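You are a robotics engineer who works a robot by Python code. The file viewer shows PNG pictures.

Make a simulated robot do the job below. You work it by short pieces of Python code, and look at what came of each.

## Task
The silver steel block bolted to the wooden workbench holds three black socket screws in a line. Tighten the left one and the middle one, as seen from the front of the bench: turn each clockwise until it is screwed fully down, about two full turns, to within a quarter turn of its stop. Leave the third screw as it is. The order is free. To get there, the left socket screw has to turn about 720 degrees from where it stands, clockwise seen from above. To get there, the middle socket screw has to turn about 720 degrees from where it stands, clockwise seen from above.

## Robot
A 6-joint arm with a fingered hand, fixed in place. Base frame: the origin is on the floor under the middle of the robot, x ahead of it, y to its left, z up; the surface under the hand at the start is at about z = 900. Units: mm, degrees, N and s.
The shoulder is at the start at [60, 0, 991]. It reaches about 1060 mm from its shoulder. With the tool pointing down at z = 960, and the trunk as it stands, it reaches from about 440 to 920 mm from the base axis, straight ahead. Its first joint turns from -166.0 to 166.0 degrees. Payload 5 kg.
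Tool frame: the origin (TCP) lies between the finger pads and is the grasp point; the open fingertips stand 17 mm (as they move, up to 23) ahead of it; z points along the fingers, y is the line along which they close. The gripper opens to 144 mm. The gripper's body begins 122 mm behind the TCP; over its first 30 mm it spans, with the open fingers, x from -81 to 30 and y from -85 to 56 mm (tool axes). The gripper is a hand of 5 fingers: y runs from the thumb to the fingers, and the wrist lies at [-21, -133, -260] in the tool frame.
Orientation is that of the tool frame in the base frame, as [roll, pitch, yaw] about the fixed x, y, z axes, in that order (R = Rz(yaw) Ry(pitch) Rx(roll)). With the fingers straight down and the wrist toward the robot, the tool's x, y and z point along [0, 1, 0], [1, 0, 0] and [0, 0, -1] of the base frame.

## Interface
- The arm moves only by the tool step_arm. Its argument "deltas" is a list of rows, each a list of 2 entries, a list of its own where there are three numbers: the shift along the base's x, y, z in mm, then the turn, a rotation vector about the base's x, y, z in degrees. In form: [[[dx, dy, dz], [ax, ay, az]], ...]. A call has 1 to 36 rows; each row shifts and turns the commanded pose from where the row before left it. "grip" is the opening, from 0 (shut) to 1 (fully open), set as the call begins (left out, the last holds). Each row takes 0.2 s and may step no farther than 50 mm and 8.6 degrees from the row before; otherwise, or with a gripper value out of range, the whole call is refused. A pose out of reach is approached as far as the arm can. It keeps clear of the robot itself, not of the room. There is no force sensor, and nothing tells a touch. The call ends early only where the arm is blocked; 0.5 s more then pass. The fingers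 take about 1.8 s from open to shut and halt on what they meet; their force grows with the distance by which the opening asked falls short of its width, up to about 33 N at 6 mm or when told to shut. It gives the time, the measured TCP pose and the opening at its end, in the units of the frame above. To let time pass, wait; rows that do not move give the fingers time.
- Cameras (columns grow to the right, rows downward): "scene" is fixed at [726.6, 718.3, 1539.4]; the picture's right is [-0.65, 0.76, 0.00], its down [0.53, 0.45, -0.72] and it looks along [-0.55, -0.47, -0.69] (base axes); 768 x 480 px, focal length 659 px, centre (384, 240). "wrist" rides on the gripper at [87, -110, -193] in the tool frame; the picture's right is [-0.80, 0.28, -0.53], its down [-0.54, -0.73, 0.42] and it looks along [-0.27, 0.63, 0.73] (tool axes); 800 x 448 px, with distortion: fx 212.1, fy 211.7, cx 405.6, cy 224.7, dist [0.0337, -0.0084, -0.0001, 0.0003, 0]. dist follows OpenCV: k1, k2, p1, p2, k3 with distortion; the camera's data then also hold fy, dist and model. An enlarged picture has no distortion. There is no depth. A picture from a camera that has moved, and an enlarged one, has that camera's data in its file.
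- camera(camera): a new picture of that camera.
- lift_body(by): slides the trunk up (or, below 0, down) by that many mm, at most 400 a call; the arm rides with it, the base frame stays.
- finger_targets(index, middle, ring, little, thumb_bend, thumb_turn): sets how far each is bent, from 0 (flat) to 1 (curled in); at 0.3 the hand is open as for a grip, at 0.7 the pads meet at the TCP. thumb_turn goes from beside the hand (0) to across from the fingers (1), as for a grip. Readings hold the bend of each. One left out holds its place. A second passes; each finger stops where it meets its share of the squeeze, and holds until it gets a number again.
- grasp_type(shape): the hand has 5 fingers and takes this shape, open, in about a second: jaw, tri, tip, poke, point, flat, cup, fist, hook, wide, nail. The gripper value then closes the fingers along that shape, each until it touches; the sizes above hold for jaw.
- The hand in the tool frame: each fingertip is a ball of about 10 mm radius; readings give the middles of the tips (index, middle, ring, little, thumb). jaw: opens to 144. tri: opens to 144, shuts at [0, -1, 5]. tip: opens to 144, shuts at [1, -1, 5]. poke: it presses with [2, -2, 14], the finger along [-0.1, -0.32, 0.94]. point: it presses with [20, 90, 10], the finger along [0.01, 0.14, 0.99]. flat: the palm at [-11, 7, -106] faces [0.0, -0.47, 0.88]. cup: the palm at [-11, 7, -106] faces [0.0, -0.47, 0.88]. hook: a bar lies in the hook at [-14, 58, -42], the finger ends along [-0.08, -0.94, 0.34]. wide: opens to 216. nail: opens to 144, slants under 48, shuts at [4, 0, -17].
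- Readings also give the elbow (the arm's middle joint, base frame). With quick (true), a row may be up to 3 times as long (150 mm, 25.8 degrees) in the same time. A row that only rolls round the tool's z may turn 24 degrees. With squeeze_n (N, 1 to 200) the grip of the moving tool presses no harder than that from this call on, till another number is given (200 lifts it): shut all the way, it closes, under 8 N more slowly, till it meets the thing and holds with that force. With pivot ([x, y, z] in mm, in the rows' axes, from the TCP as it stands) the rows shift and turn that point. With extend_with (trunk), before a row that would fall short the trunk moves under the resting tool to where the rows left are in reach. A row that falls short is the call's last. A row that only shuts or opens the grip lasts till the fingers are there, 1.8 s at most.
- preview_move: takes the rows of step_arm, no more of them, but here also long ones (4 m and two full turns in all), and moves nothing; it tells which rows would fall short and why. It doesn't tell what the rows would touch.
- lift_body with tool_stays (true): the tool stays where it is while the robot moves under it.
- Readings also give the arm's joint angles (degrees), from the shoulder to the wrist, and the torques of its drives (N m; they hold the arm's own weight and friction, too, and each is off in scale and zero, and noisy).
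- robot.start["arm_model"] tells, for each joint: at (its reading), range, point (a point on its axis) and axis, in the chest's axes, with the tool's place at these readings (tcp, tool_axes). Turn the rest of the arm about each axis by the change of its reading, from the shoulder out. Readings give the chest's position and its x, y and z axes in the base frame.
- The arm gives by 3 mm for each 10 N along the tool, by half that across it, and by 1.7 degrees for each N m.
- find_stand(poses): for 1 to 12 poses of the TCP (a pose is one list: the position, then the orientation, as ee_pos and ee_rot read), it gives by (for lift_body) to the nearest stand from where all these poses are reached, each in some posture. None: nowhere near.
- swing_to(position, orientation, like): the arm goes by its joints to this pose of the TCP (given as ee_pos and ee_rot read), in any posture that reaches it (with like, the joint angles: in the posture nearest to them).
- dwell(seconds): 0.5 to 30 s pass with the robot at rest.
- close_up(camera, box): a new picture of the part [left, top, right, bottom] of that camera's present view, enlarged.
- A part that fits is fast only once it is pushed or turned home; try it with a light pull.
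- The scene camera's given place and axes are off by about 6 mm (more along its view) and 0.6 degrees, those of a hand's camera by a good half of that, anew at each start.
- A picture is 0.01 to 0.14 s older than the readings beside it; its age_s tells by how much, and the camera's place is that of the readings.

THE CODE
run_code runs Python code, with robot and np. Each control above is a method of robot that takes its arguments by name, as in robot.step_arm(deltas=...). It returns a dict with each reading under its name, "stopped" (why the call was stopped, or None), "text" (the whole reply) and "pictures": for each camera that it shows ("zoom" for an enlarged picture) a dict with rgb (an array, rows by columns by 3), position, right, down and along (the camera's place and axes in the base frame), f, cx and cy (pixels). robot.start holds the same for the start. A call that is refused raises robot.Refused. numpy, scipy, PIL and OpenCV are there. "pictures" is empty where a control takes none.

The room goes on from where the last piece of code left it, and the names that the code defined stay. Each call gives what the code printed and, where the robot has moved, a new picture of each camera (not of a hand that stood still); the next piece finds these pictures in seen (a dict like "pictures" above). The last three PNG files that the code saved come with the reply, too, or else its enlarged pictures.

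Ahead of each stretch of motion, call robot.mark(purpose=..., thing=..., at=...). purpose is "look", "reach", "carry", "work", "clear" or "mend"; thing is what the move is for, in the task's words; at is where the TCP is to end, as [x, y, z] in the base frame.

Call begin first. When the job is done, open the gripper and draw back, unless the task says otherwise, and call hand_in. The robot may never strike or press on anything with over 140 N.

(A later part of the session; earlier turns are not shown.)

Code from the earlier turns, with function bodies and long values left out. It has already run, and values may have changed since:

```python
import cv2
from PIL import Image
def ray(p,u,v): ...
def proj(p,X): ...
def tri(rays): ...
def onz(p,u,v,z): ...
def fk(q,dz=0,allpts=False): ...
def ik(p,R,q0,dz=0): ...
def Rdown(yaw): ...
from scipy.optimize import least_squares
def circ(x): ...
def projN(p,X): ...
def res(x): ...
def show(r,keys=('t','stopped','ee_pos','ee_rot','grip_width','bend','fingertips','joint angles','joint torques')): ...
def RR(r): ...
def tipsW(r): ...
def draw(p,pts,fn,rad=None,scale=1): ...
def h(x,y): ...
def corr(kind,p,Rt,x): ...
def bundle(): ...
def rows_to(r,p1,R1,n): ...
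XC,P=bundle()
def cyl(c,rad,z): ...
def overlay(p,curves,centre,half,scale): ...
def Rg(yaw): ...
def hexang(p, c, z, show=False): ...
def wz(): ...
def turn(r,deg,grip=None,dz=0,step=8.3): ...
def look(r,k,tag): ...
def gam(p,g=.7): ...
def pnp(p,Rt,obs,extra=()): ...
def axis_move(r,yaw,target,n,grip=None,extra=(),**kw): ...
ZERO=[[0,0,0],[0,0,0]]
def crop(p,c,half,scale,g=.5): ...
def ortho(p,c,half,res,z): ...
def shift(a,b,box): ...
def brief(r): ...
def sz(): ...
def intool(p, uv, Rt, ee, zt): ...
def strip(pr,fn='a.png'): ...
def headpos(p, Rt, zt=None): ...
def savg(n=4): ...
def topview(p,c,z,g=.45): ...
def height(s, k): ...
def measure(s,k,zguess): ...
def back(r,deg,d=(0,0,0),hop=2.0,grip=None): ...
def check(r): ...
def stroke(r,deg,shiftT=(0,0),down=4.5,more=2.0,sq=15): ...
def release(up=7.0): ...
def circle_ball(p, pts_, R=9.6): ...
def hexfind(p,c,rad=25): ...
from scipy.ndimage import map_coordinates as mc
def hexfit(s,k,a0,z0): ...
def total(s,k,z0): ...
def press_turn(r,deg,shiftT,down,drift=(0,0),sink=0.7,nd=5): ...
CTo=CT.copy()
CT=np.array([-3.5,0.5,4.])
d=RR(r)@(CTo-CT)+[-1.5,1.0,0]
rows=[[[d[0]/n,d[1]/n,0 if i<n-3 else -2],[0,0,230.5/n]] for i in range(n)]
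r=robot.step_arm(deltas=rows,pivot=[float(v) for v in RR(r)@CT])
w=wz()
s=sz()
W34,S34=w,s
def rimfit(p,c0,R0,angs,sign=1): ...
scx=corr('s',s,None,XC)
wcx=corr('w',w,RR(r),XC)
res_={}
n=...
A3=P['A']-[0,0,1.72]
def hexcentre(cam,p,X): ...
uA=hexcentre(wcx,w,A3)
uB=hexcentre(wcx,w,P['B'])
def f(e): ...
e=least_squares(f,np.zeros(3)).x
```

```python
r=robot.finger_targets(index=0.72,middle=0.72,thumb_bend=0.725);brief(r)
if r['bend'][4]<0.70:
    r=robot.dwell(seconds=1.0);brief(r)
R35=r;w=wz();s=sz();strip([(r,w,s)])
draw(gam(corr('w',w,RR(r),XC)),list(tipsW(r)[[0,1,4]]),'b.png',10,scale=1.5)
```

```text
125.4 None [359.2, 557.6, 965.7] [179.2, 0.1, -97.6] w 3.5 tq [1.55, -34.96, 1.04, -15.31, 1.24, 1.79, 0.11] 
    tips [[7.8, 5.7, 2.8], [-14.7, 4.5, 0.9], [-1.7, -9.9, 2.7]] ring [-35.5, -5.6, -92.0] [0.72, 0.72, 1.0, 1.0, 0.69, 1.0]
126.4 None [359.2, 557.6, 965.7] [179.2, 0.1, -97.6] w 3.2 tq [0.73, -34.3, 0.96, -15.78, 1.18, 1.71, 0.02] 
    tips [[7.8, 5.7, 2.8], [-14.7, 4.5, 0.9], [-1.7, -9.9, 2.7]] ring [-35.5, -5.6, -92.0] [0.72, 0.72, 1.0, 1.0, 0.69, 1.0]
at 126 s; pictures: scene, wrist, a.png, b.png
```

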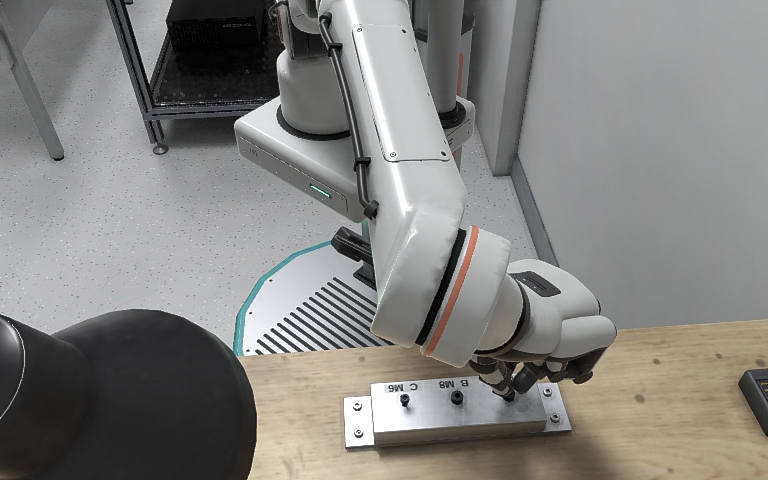

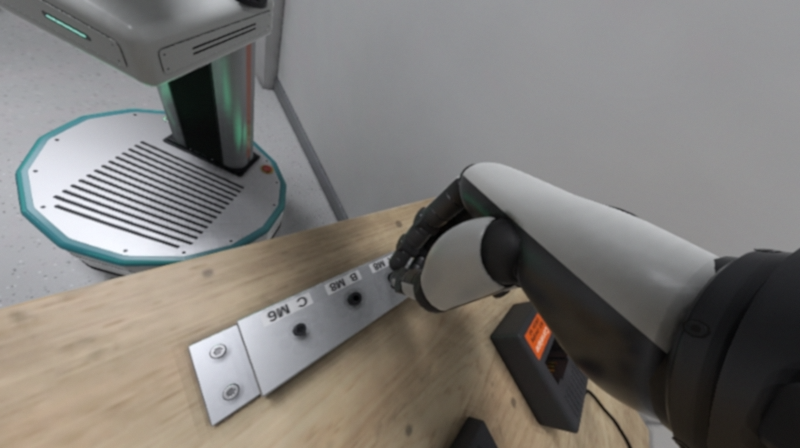

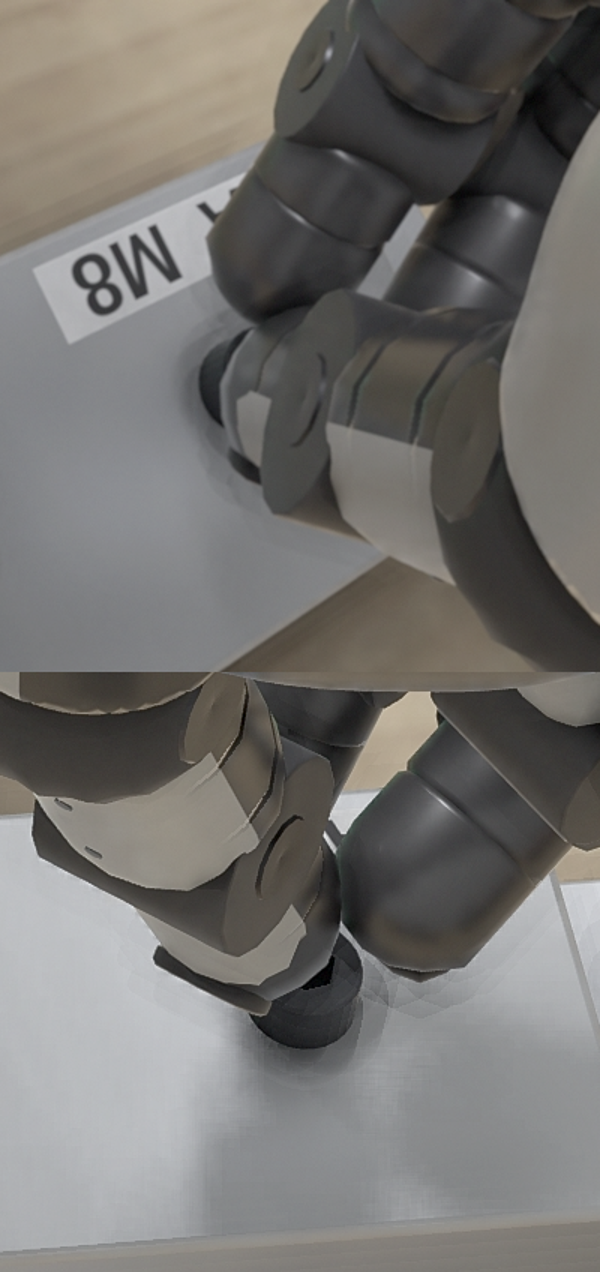

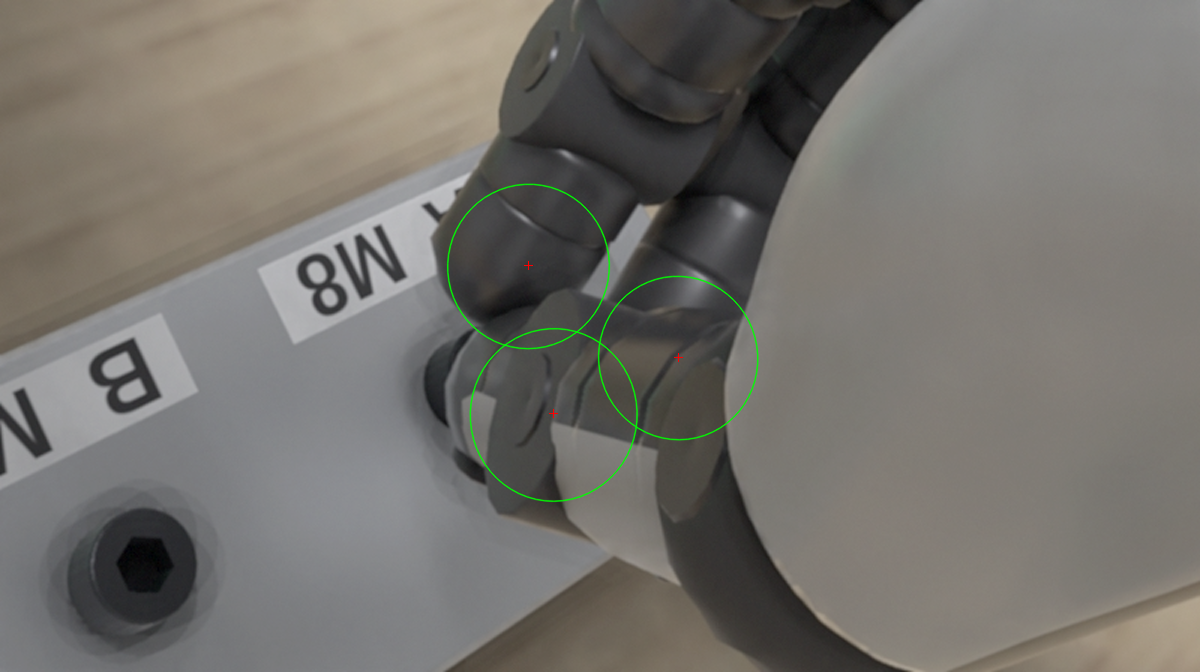

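```python
CT=np.array([-3.3,1.0,3.])
d=RR(r)@[-1.0,0.5,0]
robot.mark(purpose='work',thing='left socket screw',at=[358,558,945])
r=robot.step_arm(deltas=[[[d[0],d[1],-8],[0,0,0]]]+[[[0,0,-6.5],[0,0,0]]]*4);brief(r);print(tipsW(r)[[0,1,4]].round(1));R36=r
pr=[(R35,w,s),(r,wz(),sz())];strip(pr)
draw(gam(corr('s',pr[-1][2],None,XC)),list(tipsW(r)[[0,1,4]]),'b.png',9.6,scale=1.5)
```

```text
127.8 None [360.8, 558.2, 946.3] [179.5, 0.4, -97.7] w 1.8 tq [-2.01, -15.09, 0.43, -4.52, 0.5, -1.09, -0.74] 
    tips [[9.1, 5.7, 2.3], [-14.7, 4.5, 0.9], [-0.4, -9.3, 3.9]] ring [-35.5, -5.6, -92.0] [0.72, 0.72, 1.0, 1.0, 0.71, 1.0]
[[353.9 550.  944. ]
 [358.3 573.4 945.5]
 [370.  557.4 942.3]]
at 128 s; pictures: scene, wrist, a.png, b.png
```

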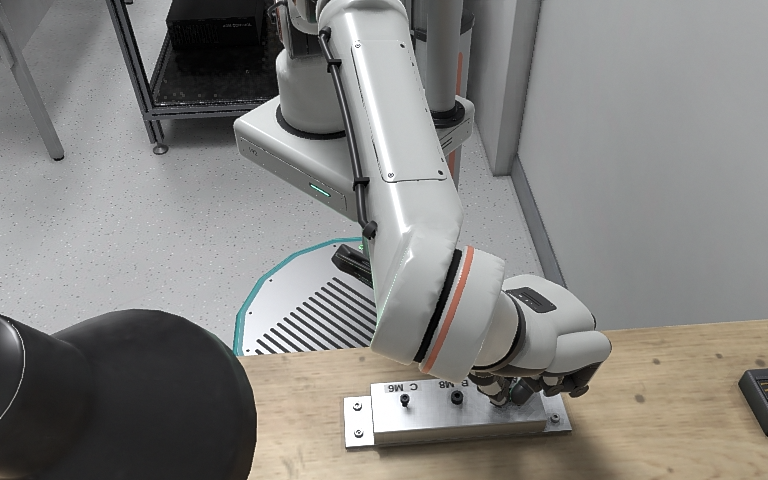

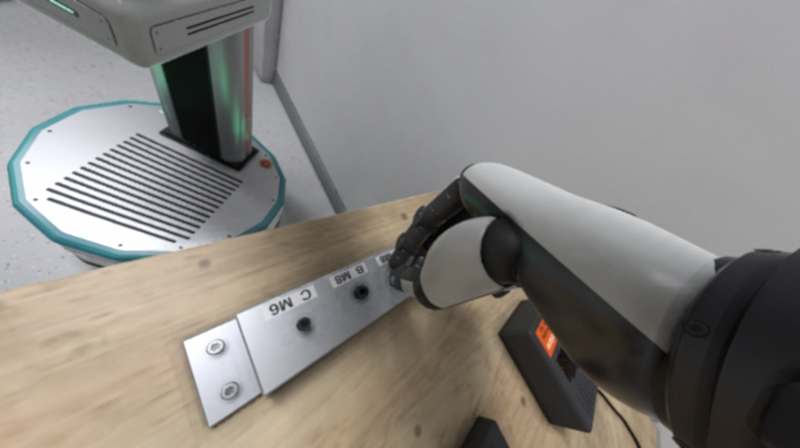

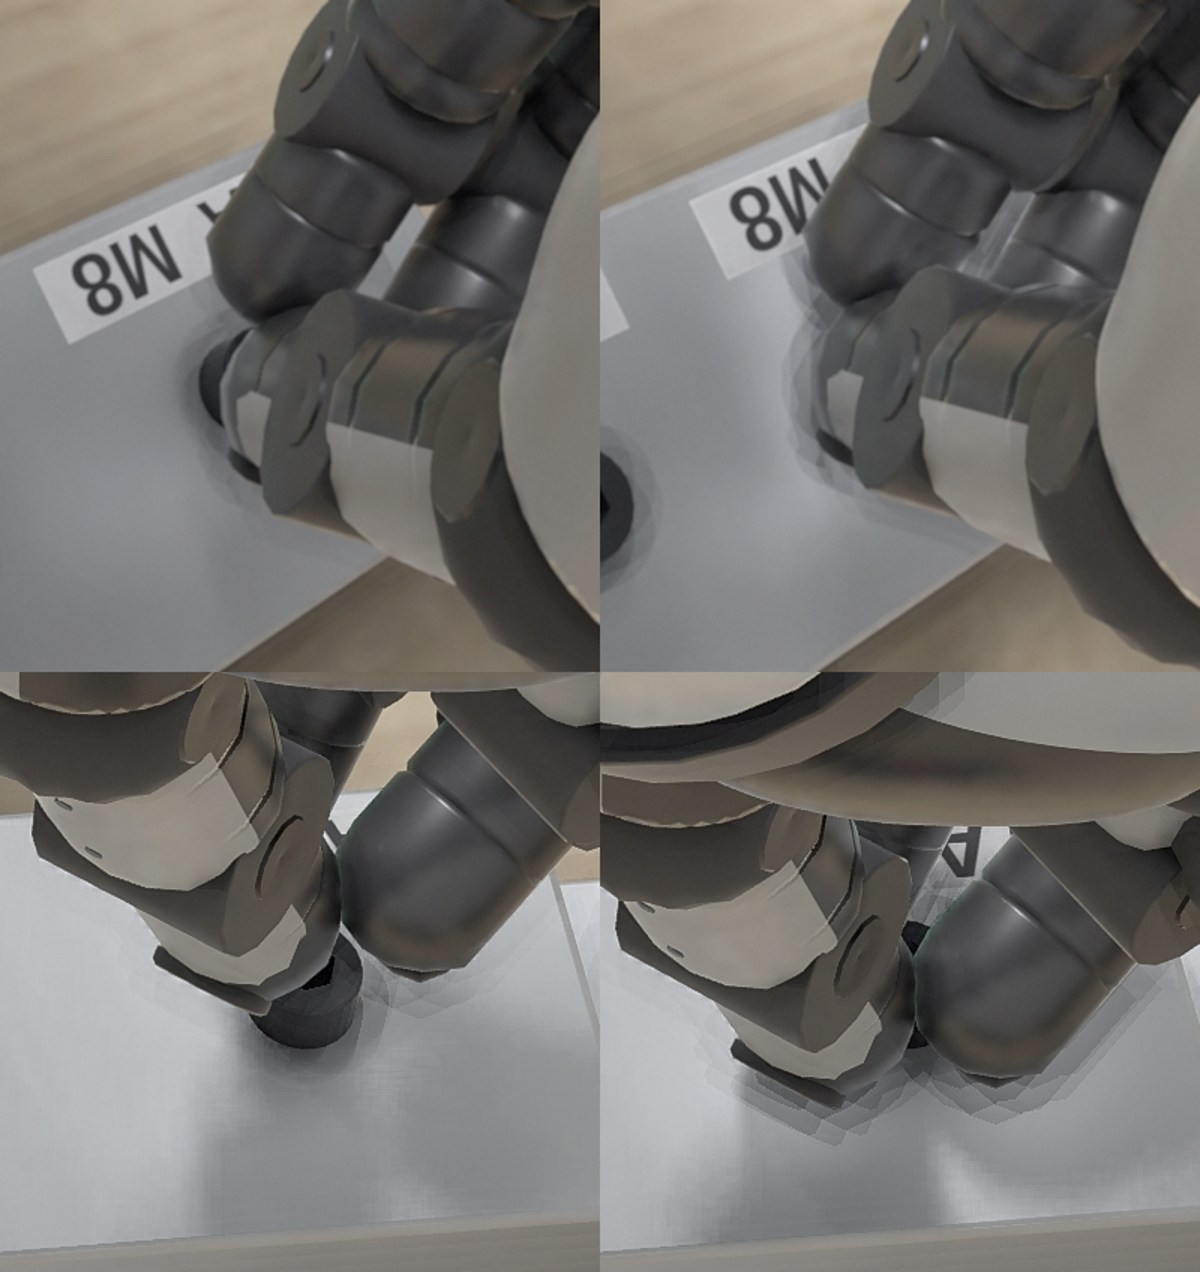

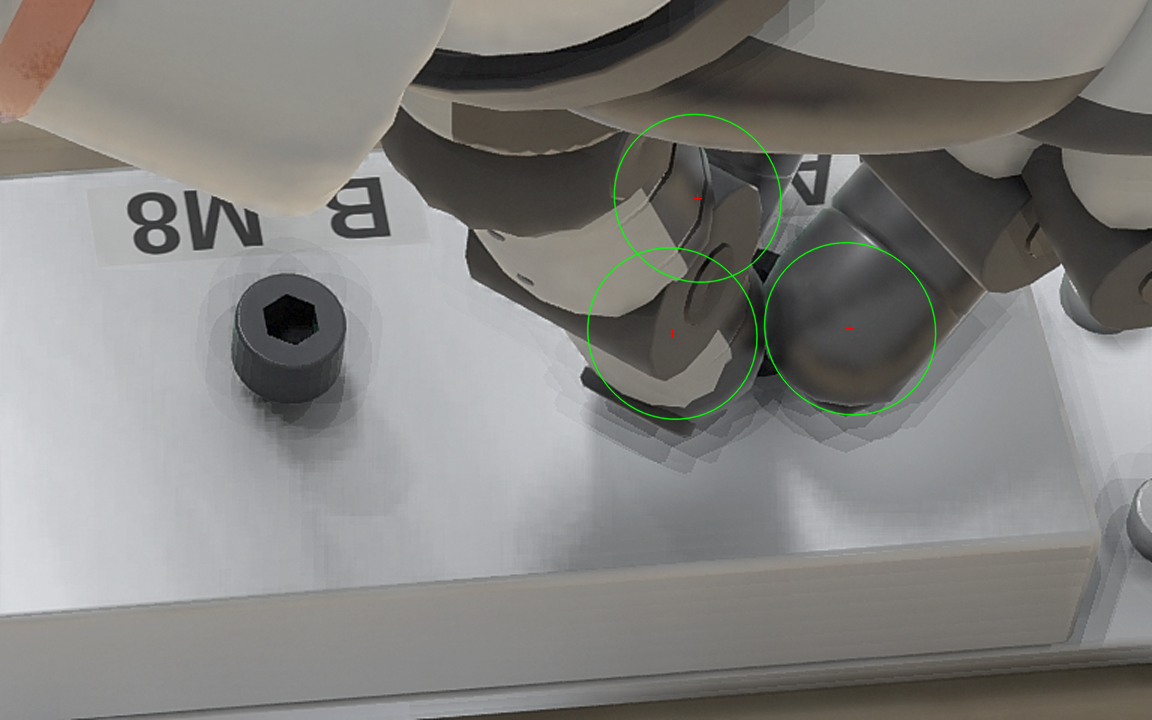

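```python
r=turn(r,-156,step=8.55,dz=-0.5);brief(r);print(tipsW(r)[[0,1,4]].round(1));R37=r
w=wz();s=savg();strip([(r,w,s)])
Image.fromarray(np.hstack([np.pad(crop(q,(505,200),48,5),((0,1),(0,0),(0,0))) for q in (S34,s)]+[topview(corr('s',s,None,XC),P['A']+[-.1,.17,0],P['A'][2]-2.1)])).save('b.png')
```

```text
132.3 None [355.9, 566.1, 943.7] [178.9, -0.1, 106.7] w 8.7 tq [-0.99, -12.31, 0.69, -5.89, 0.59, -0.23, -0.04] 
    tips [[7.7, -1.3, 0.0], [-15.4, 4.5, 0.9], [-14.9, -6.7, 1.6]] ring [-35.5, -5.6, -92.0] [0.73, 0.72, 1.0, 1.0, 0.71, 1.0]
[[352.4 573.1 943.7]
 [364.7 552.6 942.9]
 [353.8 549.9 941.9]]
at 132 s; pictures: scene, wrist, a.png, b.png
```

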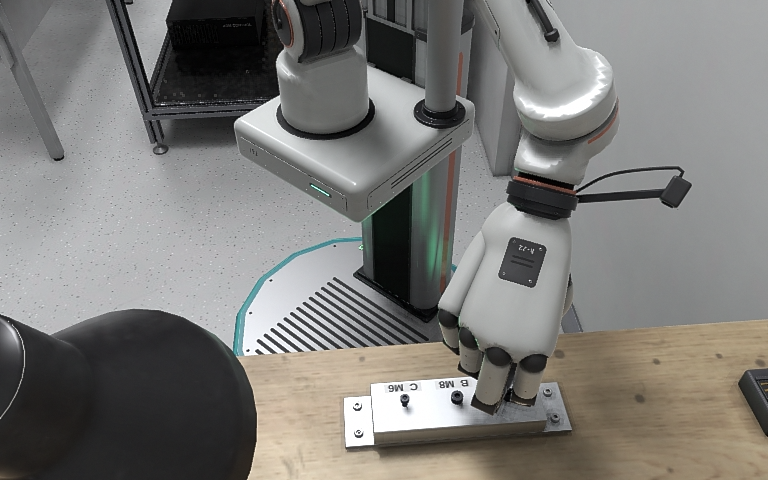

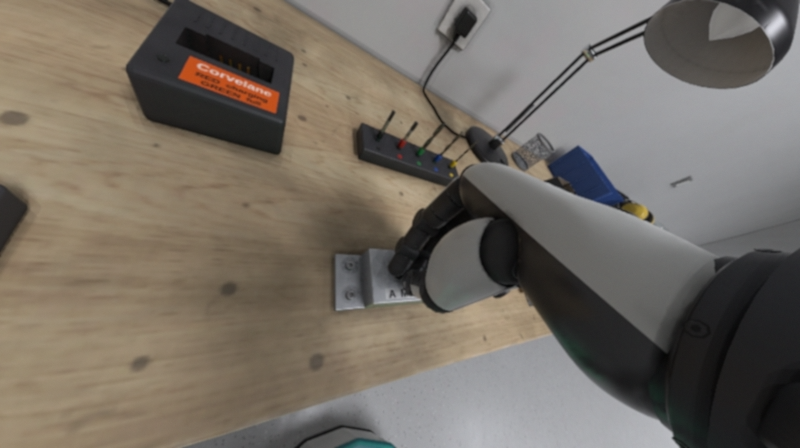

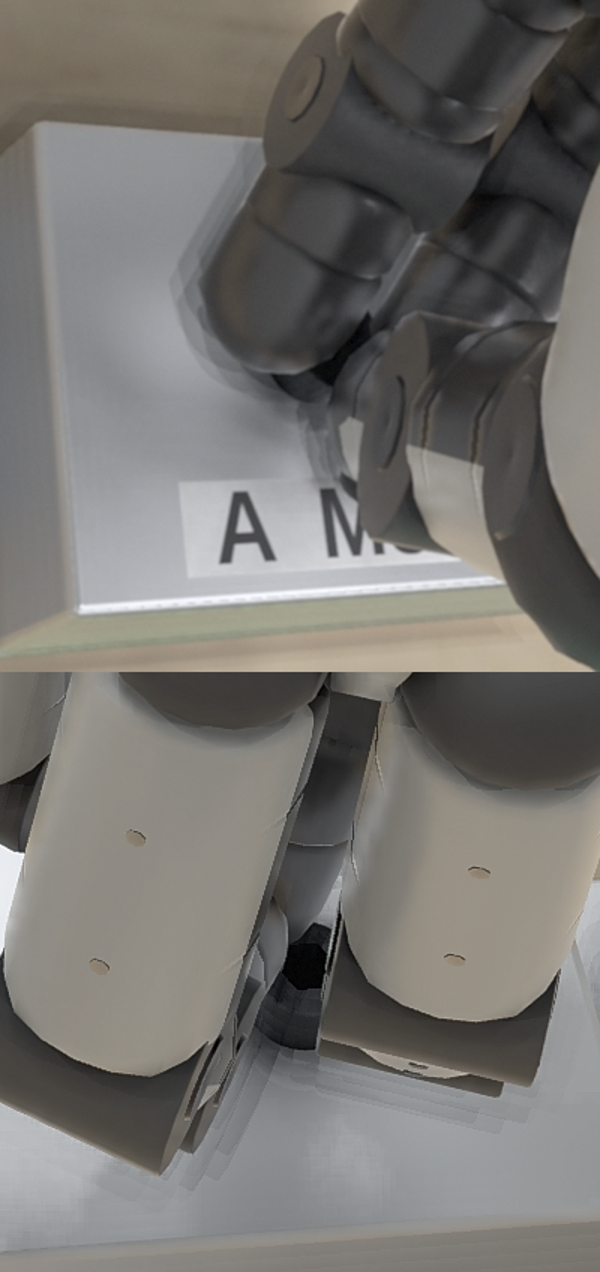

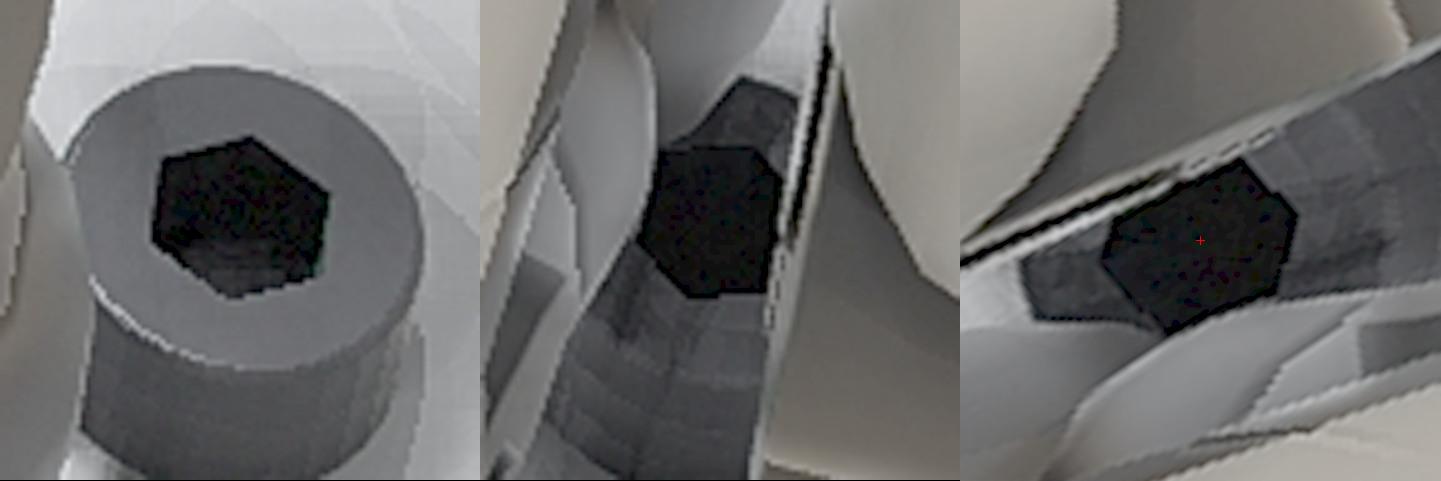

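```python
W37=seen['wrist']
r=turn(r,-92,step=8.55,dz=-0.3);brief(r);print(tipsW(r)[[0,1,4]].round(1));R38=r;pr=[(r,wz(),sz())]
r=robot.step_arm(deltas=[[[0,0,13],[0,0,0]]]*3);brief(r);R39=r;w=wz();s=savg();pr.append((r,w,s));strip(pr)
total(s,'A',2.2);Image.fromarray(np.hstack([crop(q,(505,200),55,5) for q in (S34,s)])).save('b.png')
```

```text
135.0 None [360.0, 564.8, 942.6] [179.5, -0.2, 14.6] w 9.3 tq [0.25, -21.15, 0.37, -6.04, 0.58, 0.49, -0.31] 
    tips [[7.8, -5.2, -2.4], [-16.1, 10.9, 2.7], [-16.2, -2.5, -1.0]] ring [-35.5, -5.6, -92.0] [0.74, 0.71, 1.0, 1.0, 0.71, 1.0]
[[366.2 571.8 945. ]
 [347.2 550.2 939.9]
 [343.7 563.1 943.5]]
136.7 None [359.0, 561.4, 971.0] [179.3, 0.0, 14.6] w 6.6 tq [1.66, -35.22, 1.18, -15.01, -1.29, -0.45, 0.16] 
    tips [[8.3, 0.0, -0.6], [-16.1, 10.8, 2.3], [-13.2, -6.4, 1.2]] ring [-35.5, -5.6, -92.0] [0.73, 0.7, 1.0, 1.0, 0.7, 1.0]
A drop 2.161 mm = 622 deg; hex says 20.9 (mod 60) -> 621; side 0.02 px, r 2.97
at 137 s; pictures: scene, wrist, a.png, b.png
```

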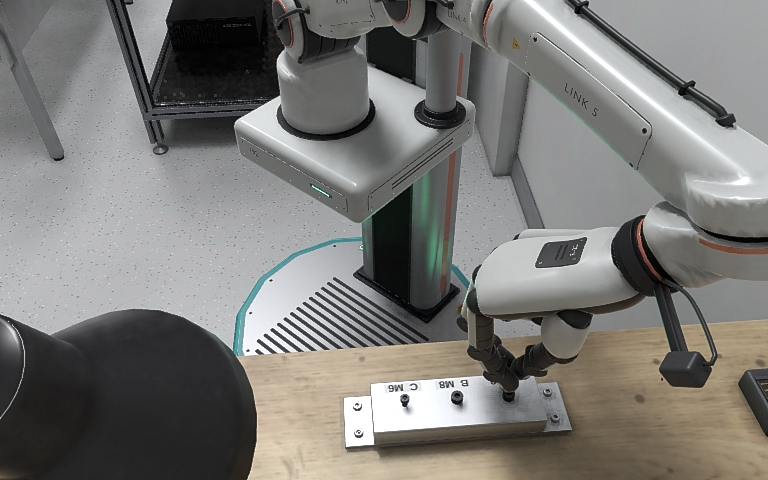

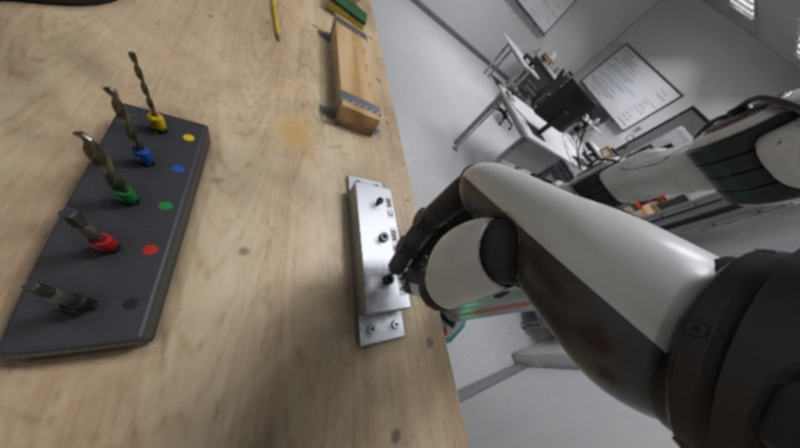

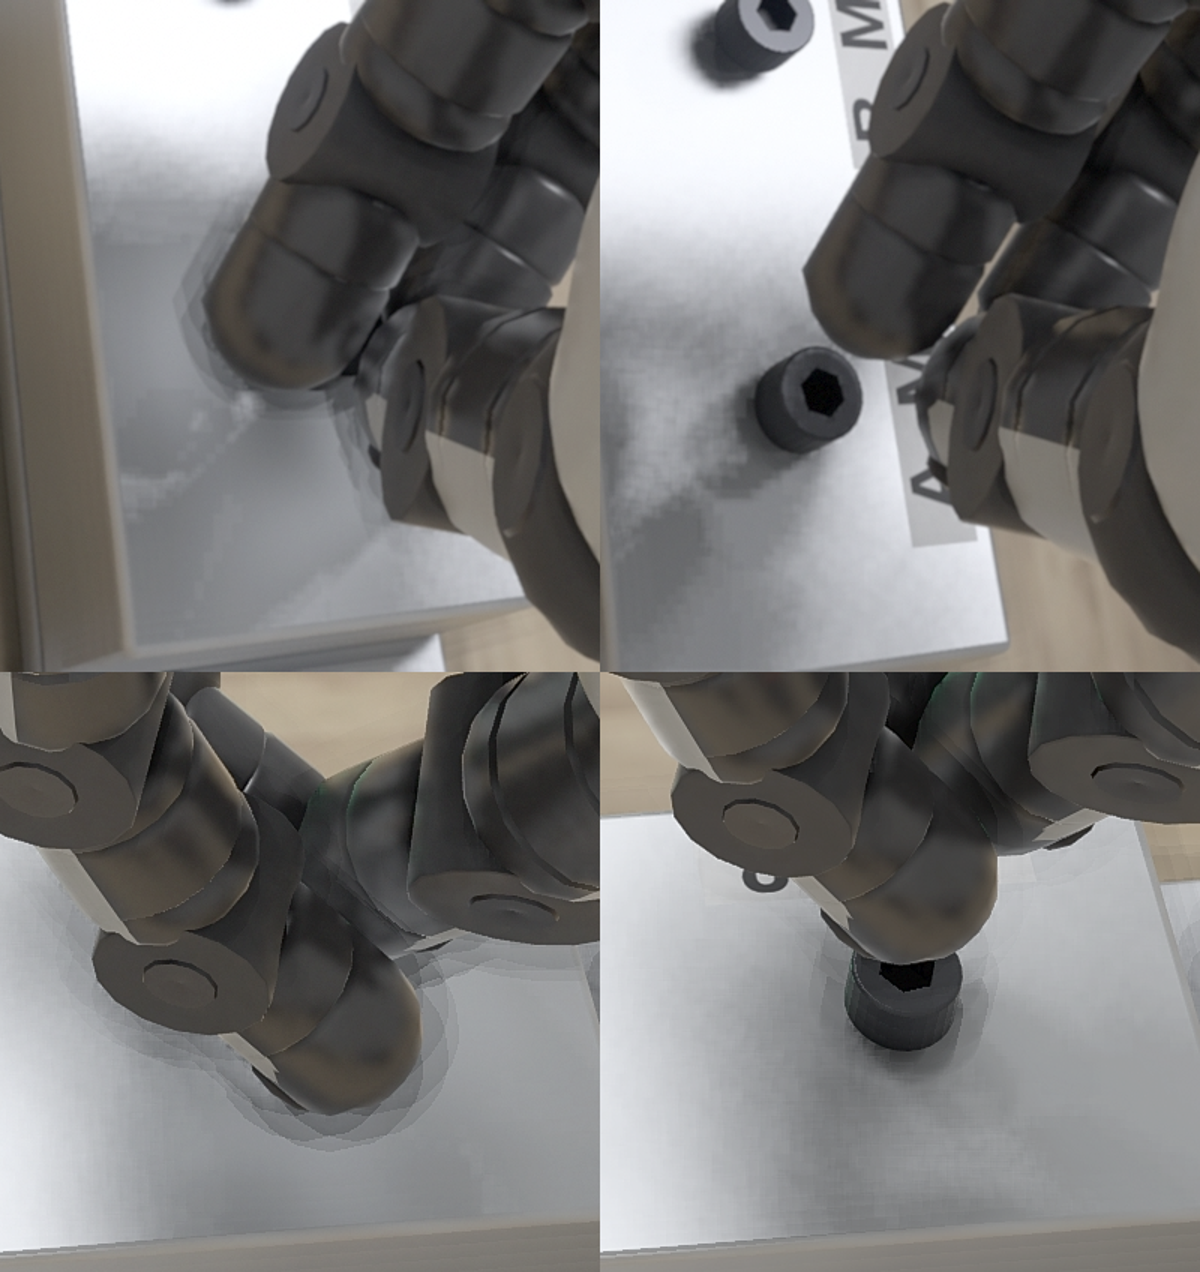

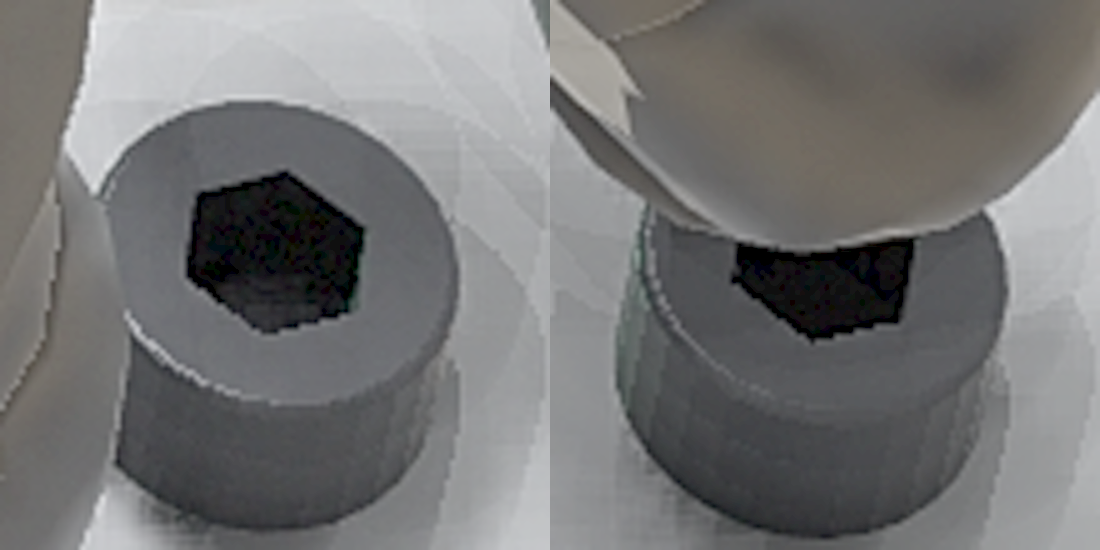

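```python
robot.mark(purpose='mend',thing='left socket screw',at=[357,562,960])
r=robot.grasp_type(shape='nail');brief(r)
CTo=CT.copy();CT=np.array([4.,0.,-17.])
d=RR(r)@(CTo-CT);d[2]=0
r=robot.step_arm(deltas=[[[d[0]/2,d[1]/2,-2],[0,0,4]]]*2+[ZERO]*6,pivot=[float(v) for v in RR(r)@CT],grip=0.16);brief(r);print(r['fingertips']);R40=r
w=robot.close_up(camera='wrist',box=[350,215,484,290])['pictures']['zoom'];s=robot.close_up(camera='scene',box=[445,325,573,405])['pictures']['zoom']
draw(gam(corr('w',w,RR(r),XC)),list(tipsW(r)[[0,4]]),'a.png',10,scale=1.5)
draw(gam(corr('s',s,None,XC),.55),list(tipsW(r)[[0,4]]),'b.png',10,scale=2)
```

```text
137.6 None [358.7, 561.7, 971.2] [179.3, 0.0, 14.5] w 135.1 tq [1.19, -35.01, 0.73, -14.35, -1.18, -0.64, 0.19] 
    tips [[-0.4, 75.3, 6.4], [-11.8, -5.1, -66.2], [-0.2, -78.1, 4.3]] ring [-35.3, -9.7, -84.5] [0.33, 0.93, 0.97, 0.98, 0.26, 0.98]
140.6 None [351.5, 558.1, 968.3] [179.0, 0.3, 22.4] w 21.8 tq [1.48, -34.39, 0.65, -14.87, -1.39, -0.3, 0.07] 
    tips [[3.9, 21.9, -16.3], [-12.5, -5.1, -67.7], [2.6, -21.9, -16.8]] ring [-34.3, -9.7, -78.4] [0.72, 0.93, 0.95, 0.96, 0.5, 1.0]
[[3.9, 21.9, -16.3], [-12.5, -5.1, -67.7], [-34.3, -9.7, -78.4], [-51.9, -11.6, -87.8], [2.6, -21.9, -16.8]]
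at 141 s; pictures: scene, wrist, a.png, b.png
```

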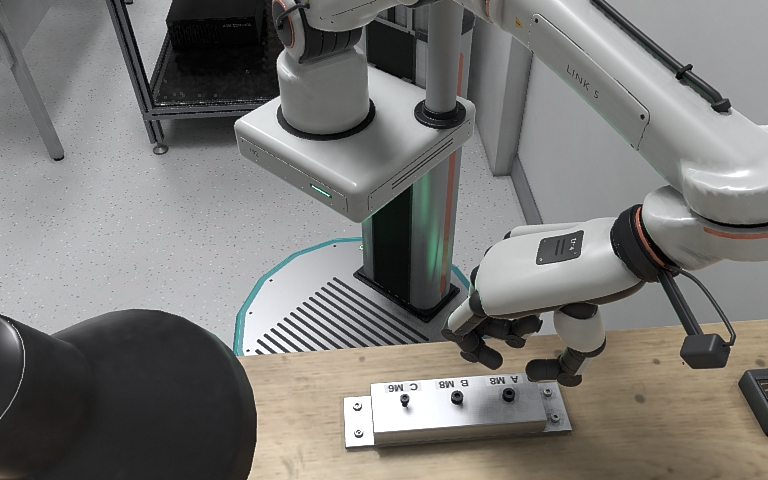

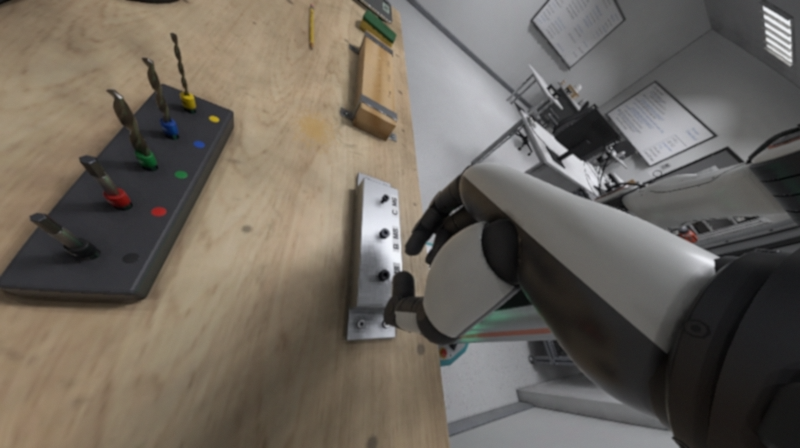

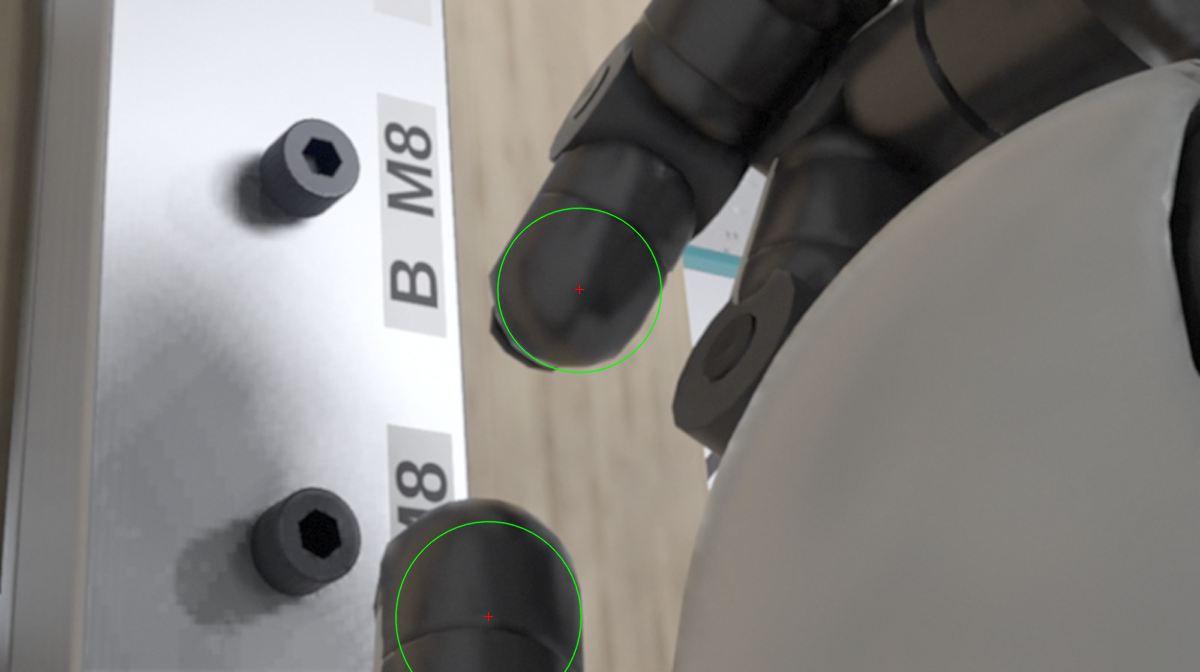

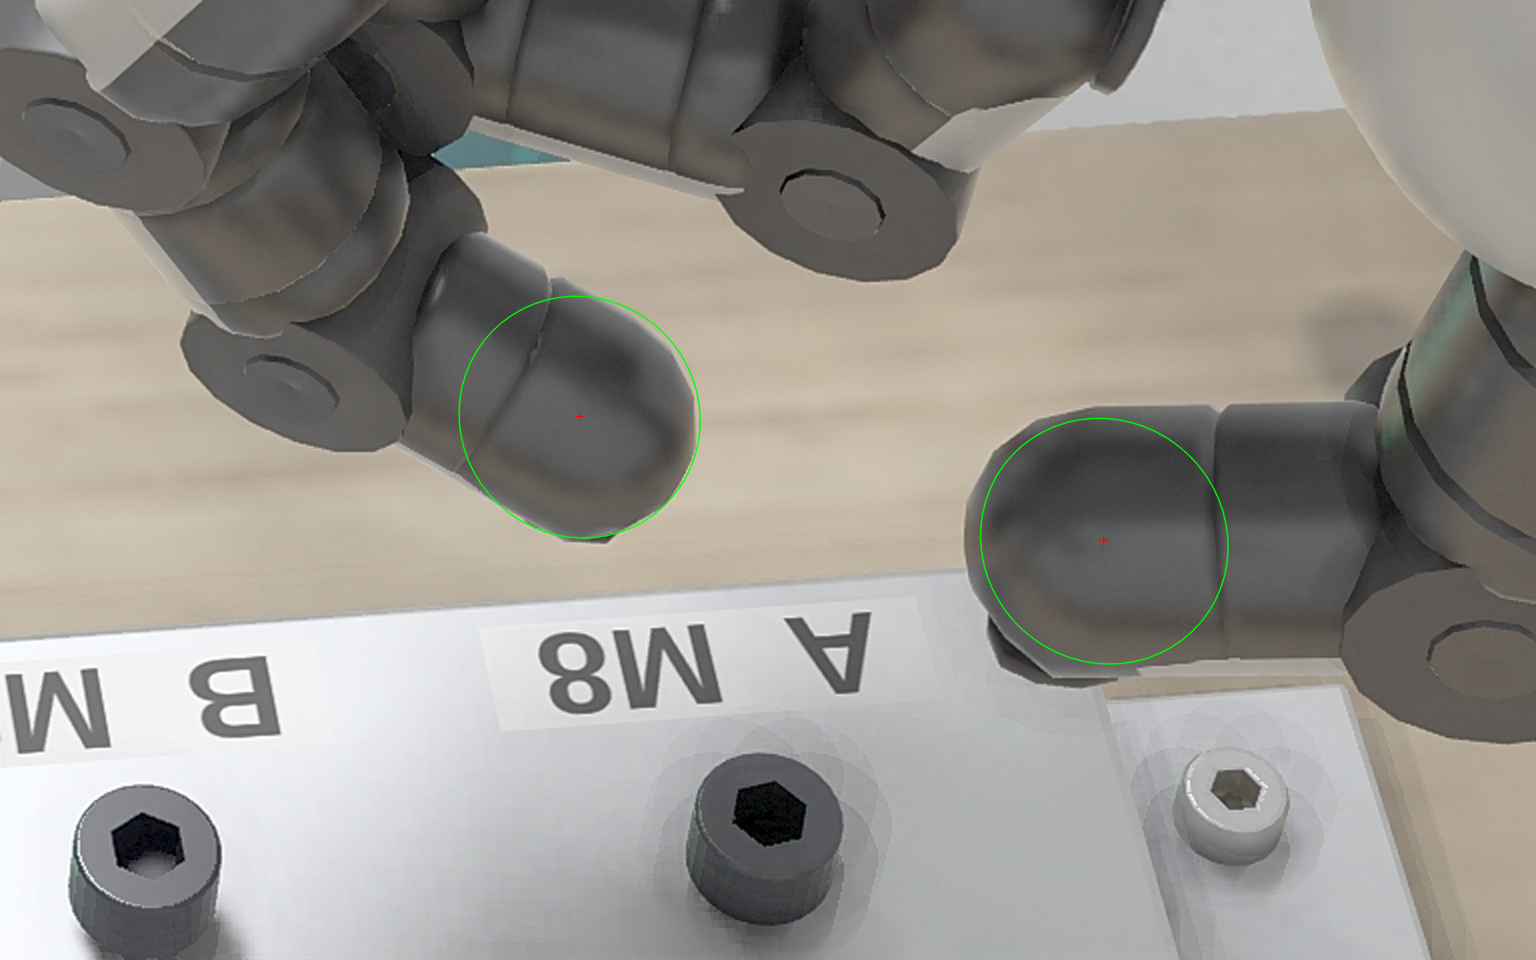

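```python
CT=np.array([3.8,0.,-5.])
robot.mark(purpose='reach',thing='left socket screw',at=[361,561,931])
n=18
rows=[[[1.0/n,1.7/n,0 if i<n-6 else -36/6],[0,0,148/n]] for i in range(n)]
r=robot.step_arm(deltas=rows,pivot=[float(v) for v in RR(r)@CT]);brief(r);R41=r;print(tipsW(r)[[0,4]].round(1))
def wn(): return robot.close_up(camera='wrist',box=[350,228,484,303])['pictures']['zoom']
w=wn();s=savg()
draw(gam(corr('w',w,RR(r),XC)),list(tipsW(r)[[0,4]])+[P['A']-[0,0,2.16]],'a.png',scale=1.5)
draw(gam(corr('s',s,None,XC),.55),list(tipsW(r)[[0,4]]),'b.png',10,scale=1.5)
```

```text
144.9 None [362.6, 561.3, 930.0] [179.1, 0.3, 170.5] w 22.3 tq [2.16, -26.03, 0.93, -16.9, 0.48, -0.9, -0.03] 
    tips [[3.9, 21.9, -16.3], [-12.5, -5.1, -67.7], [3.1, -23.5, -17.2]] ring [-34.3, -9.7, -78.4] [0.72, 0.93, 0.95, 0.96, 0.49, 1.0]
[[362.2 583.3 946.6]
 [355.5 538.4 946.8]]
at 145 s; pictures: scene, wrist, a.png, b.png
```

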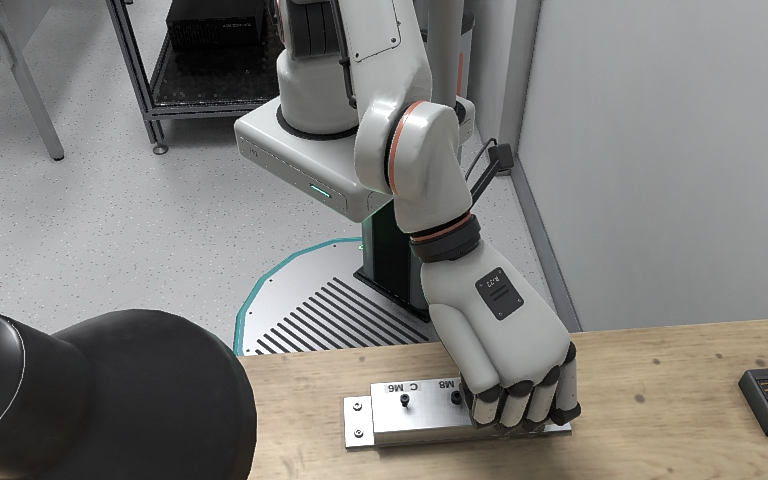

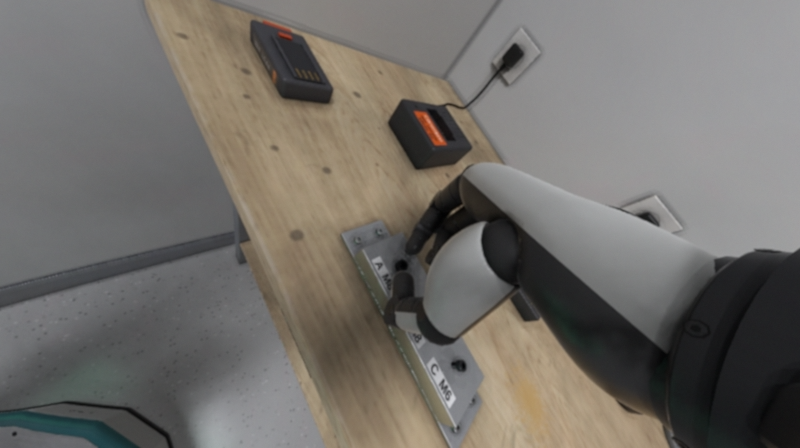

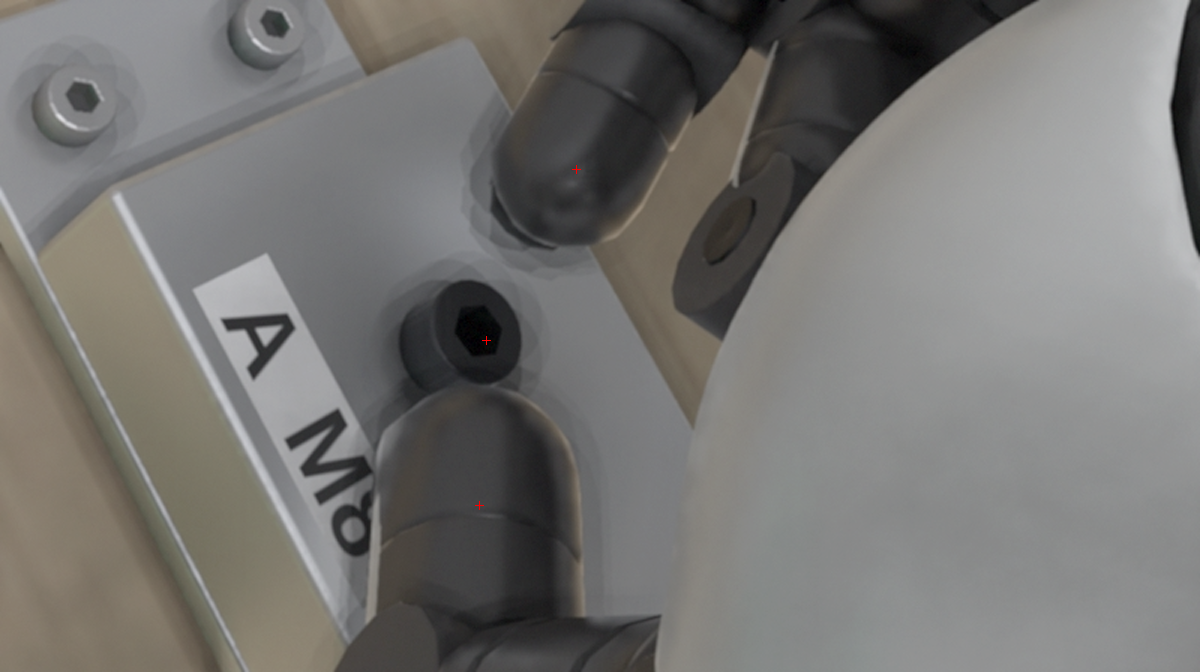

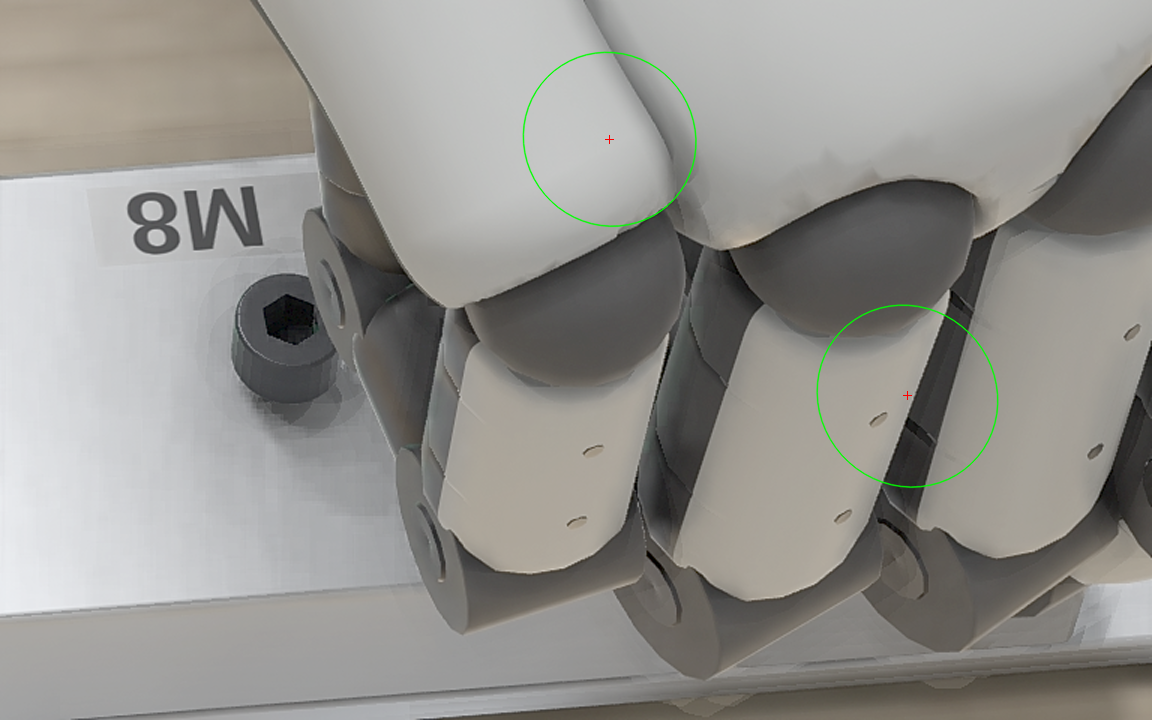

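```python
for z in (-9.5,-8.5,-7.5):print('head',intool(w,(478/1.5,331/1.5),RR(r),None,z).round(1))
print('idx',intool(w,(573/1.5,166/1.5),RR(r),None,-16.5).round(1),'thumb',intool(w,(478/1.5,490/1.5),RR(r),None,-17).round(1))
print('by reading',(RR(r).T@(np.array([357.3,561.5,939.1])-r['ee_pos'])).round(1))
print('nail edge idx',intool(w,(520/1.5,236/1.5),RR(r),None,-5).round(1))
```

```text
head [ 5.2 -0.3 -9.5]
head [ 4.7  0.3 -8.5]
head [ 4.3  0.9 -7.5]
idx [  3.3  22.4 -16.5] thumb [  2.4 -21.6 -17. ]
by reading [ 5.2 -0.5 -9.1]
nail edge idx [ 1.9 17.3 -5. ]
at 145 s; pictures: none, as the robot has not moved
```

```python
CT=np.array([2.5,0.2,-5.])
d=RR(r)@[2.2,0,0]
robot.mark(purpose='work',thing='left socket screw',at=[360,562,929])
r=robot.step_arm(deltas=[[[d[0],d[1],-2],[0,0,0]]]);brief(r)
r=robot.step_arm(deltas=[ZERO],grip=0.0,squeeze_n=25);brief(r);R42=r;print(tipsW(r)[[0,4]].round(1))
w=wn();draw(gam(corr('w',w,RR(r),XC)),list(tipsW(r)[[0,4]]),'a.png',scale=1.5);W42=w
```

```text
145.4 None [359.6, 562.8, 928.2] [179.1, 0.0, 170.2] w 22.3 tq [0.92, -26.84, 0.08, -17.96, 0.53, -0.97, 0.06] 
    tips [[3.9, 21.9, -16.3], [-12.5, -5.1, -67.7], [3.1, -23.5, -17.2]] ring [-34.3, -9.7, -78.4] [0.72, 0.93, 0.95, 0.96, 0.49, 1.0]
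146.9 None [359.7, 563.2, 928.7] [179.0, 0.0, 170.2] w 4.2 tq [2.12, -25.55, 1.49, -14.92, 0.21, -0.76, 0.1] 
    tips [[4.7, 12.6, -14.9], [-12.2, -4.6, -70.6], [2.3, -14.1, -17.5]] ring [-35.1, -8.5, -82.1] [0.74, 0.95, 0.96, 0.98, 0.54, 1.0]
[[357.2 576.2 943.8]
 [355.  549.4 946. ]]
at 147 s; pictures: scene, wrist, a.png
```

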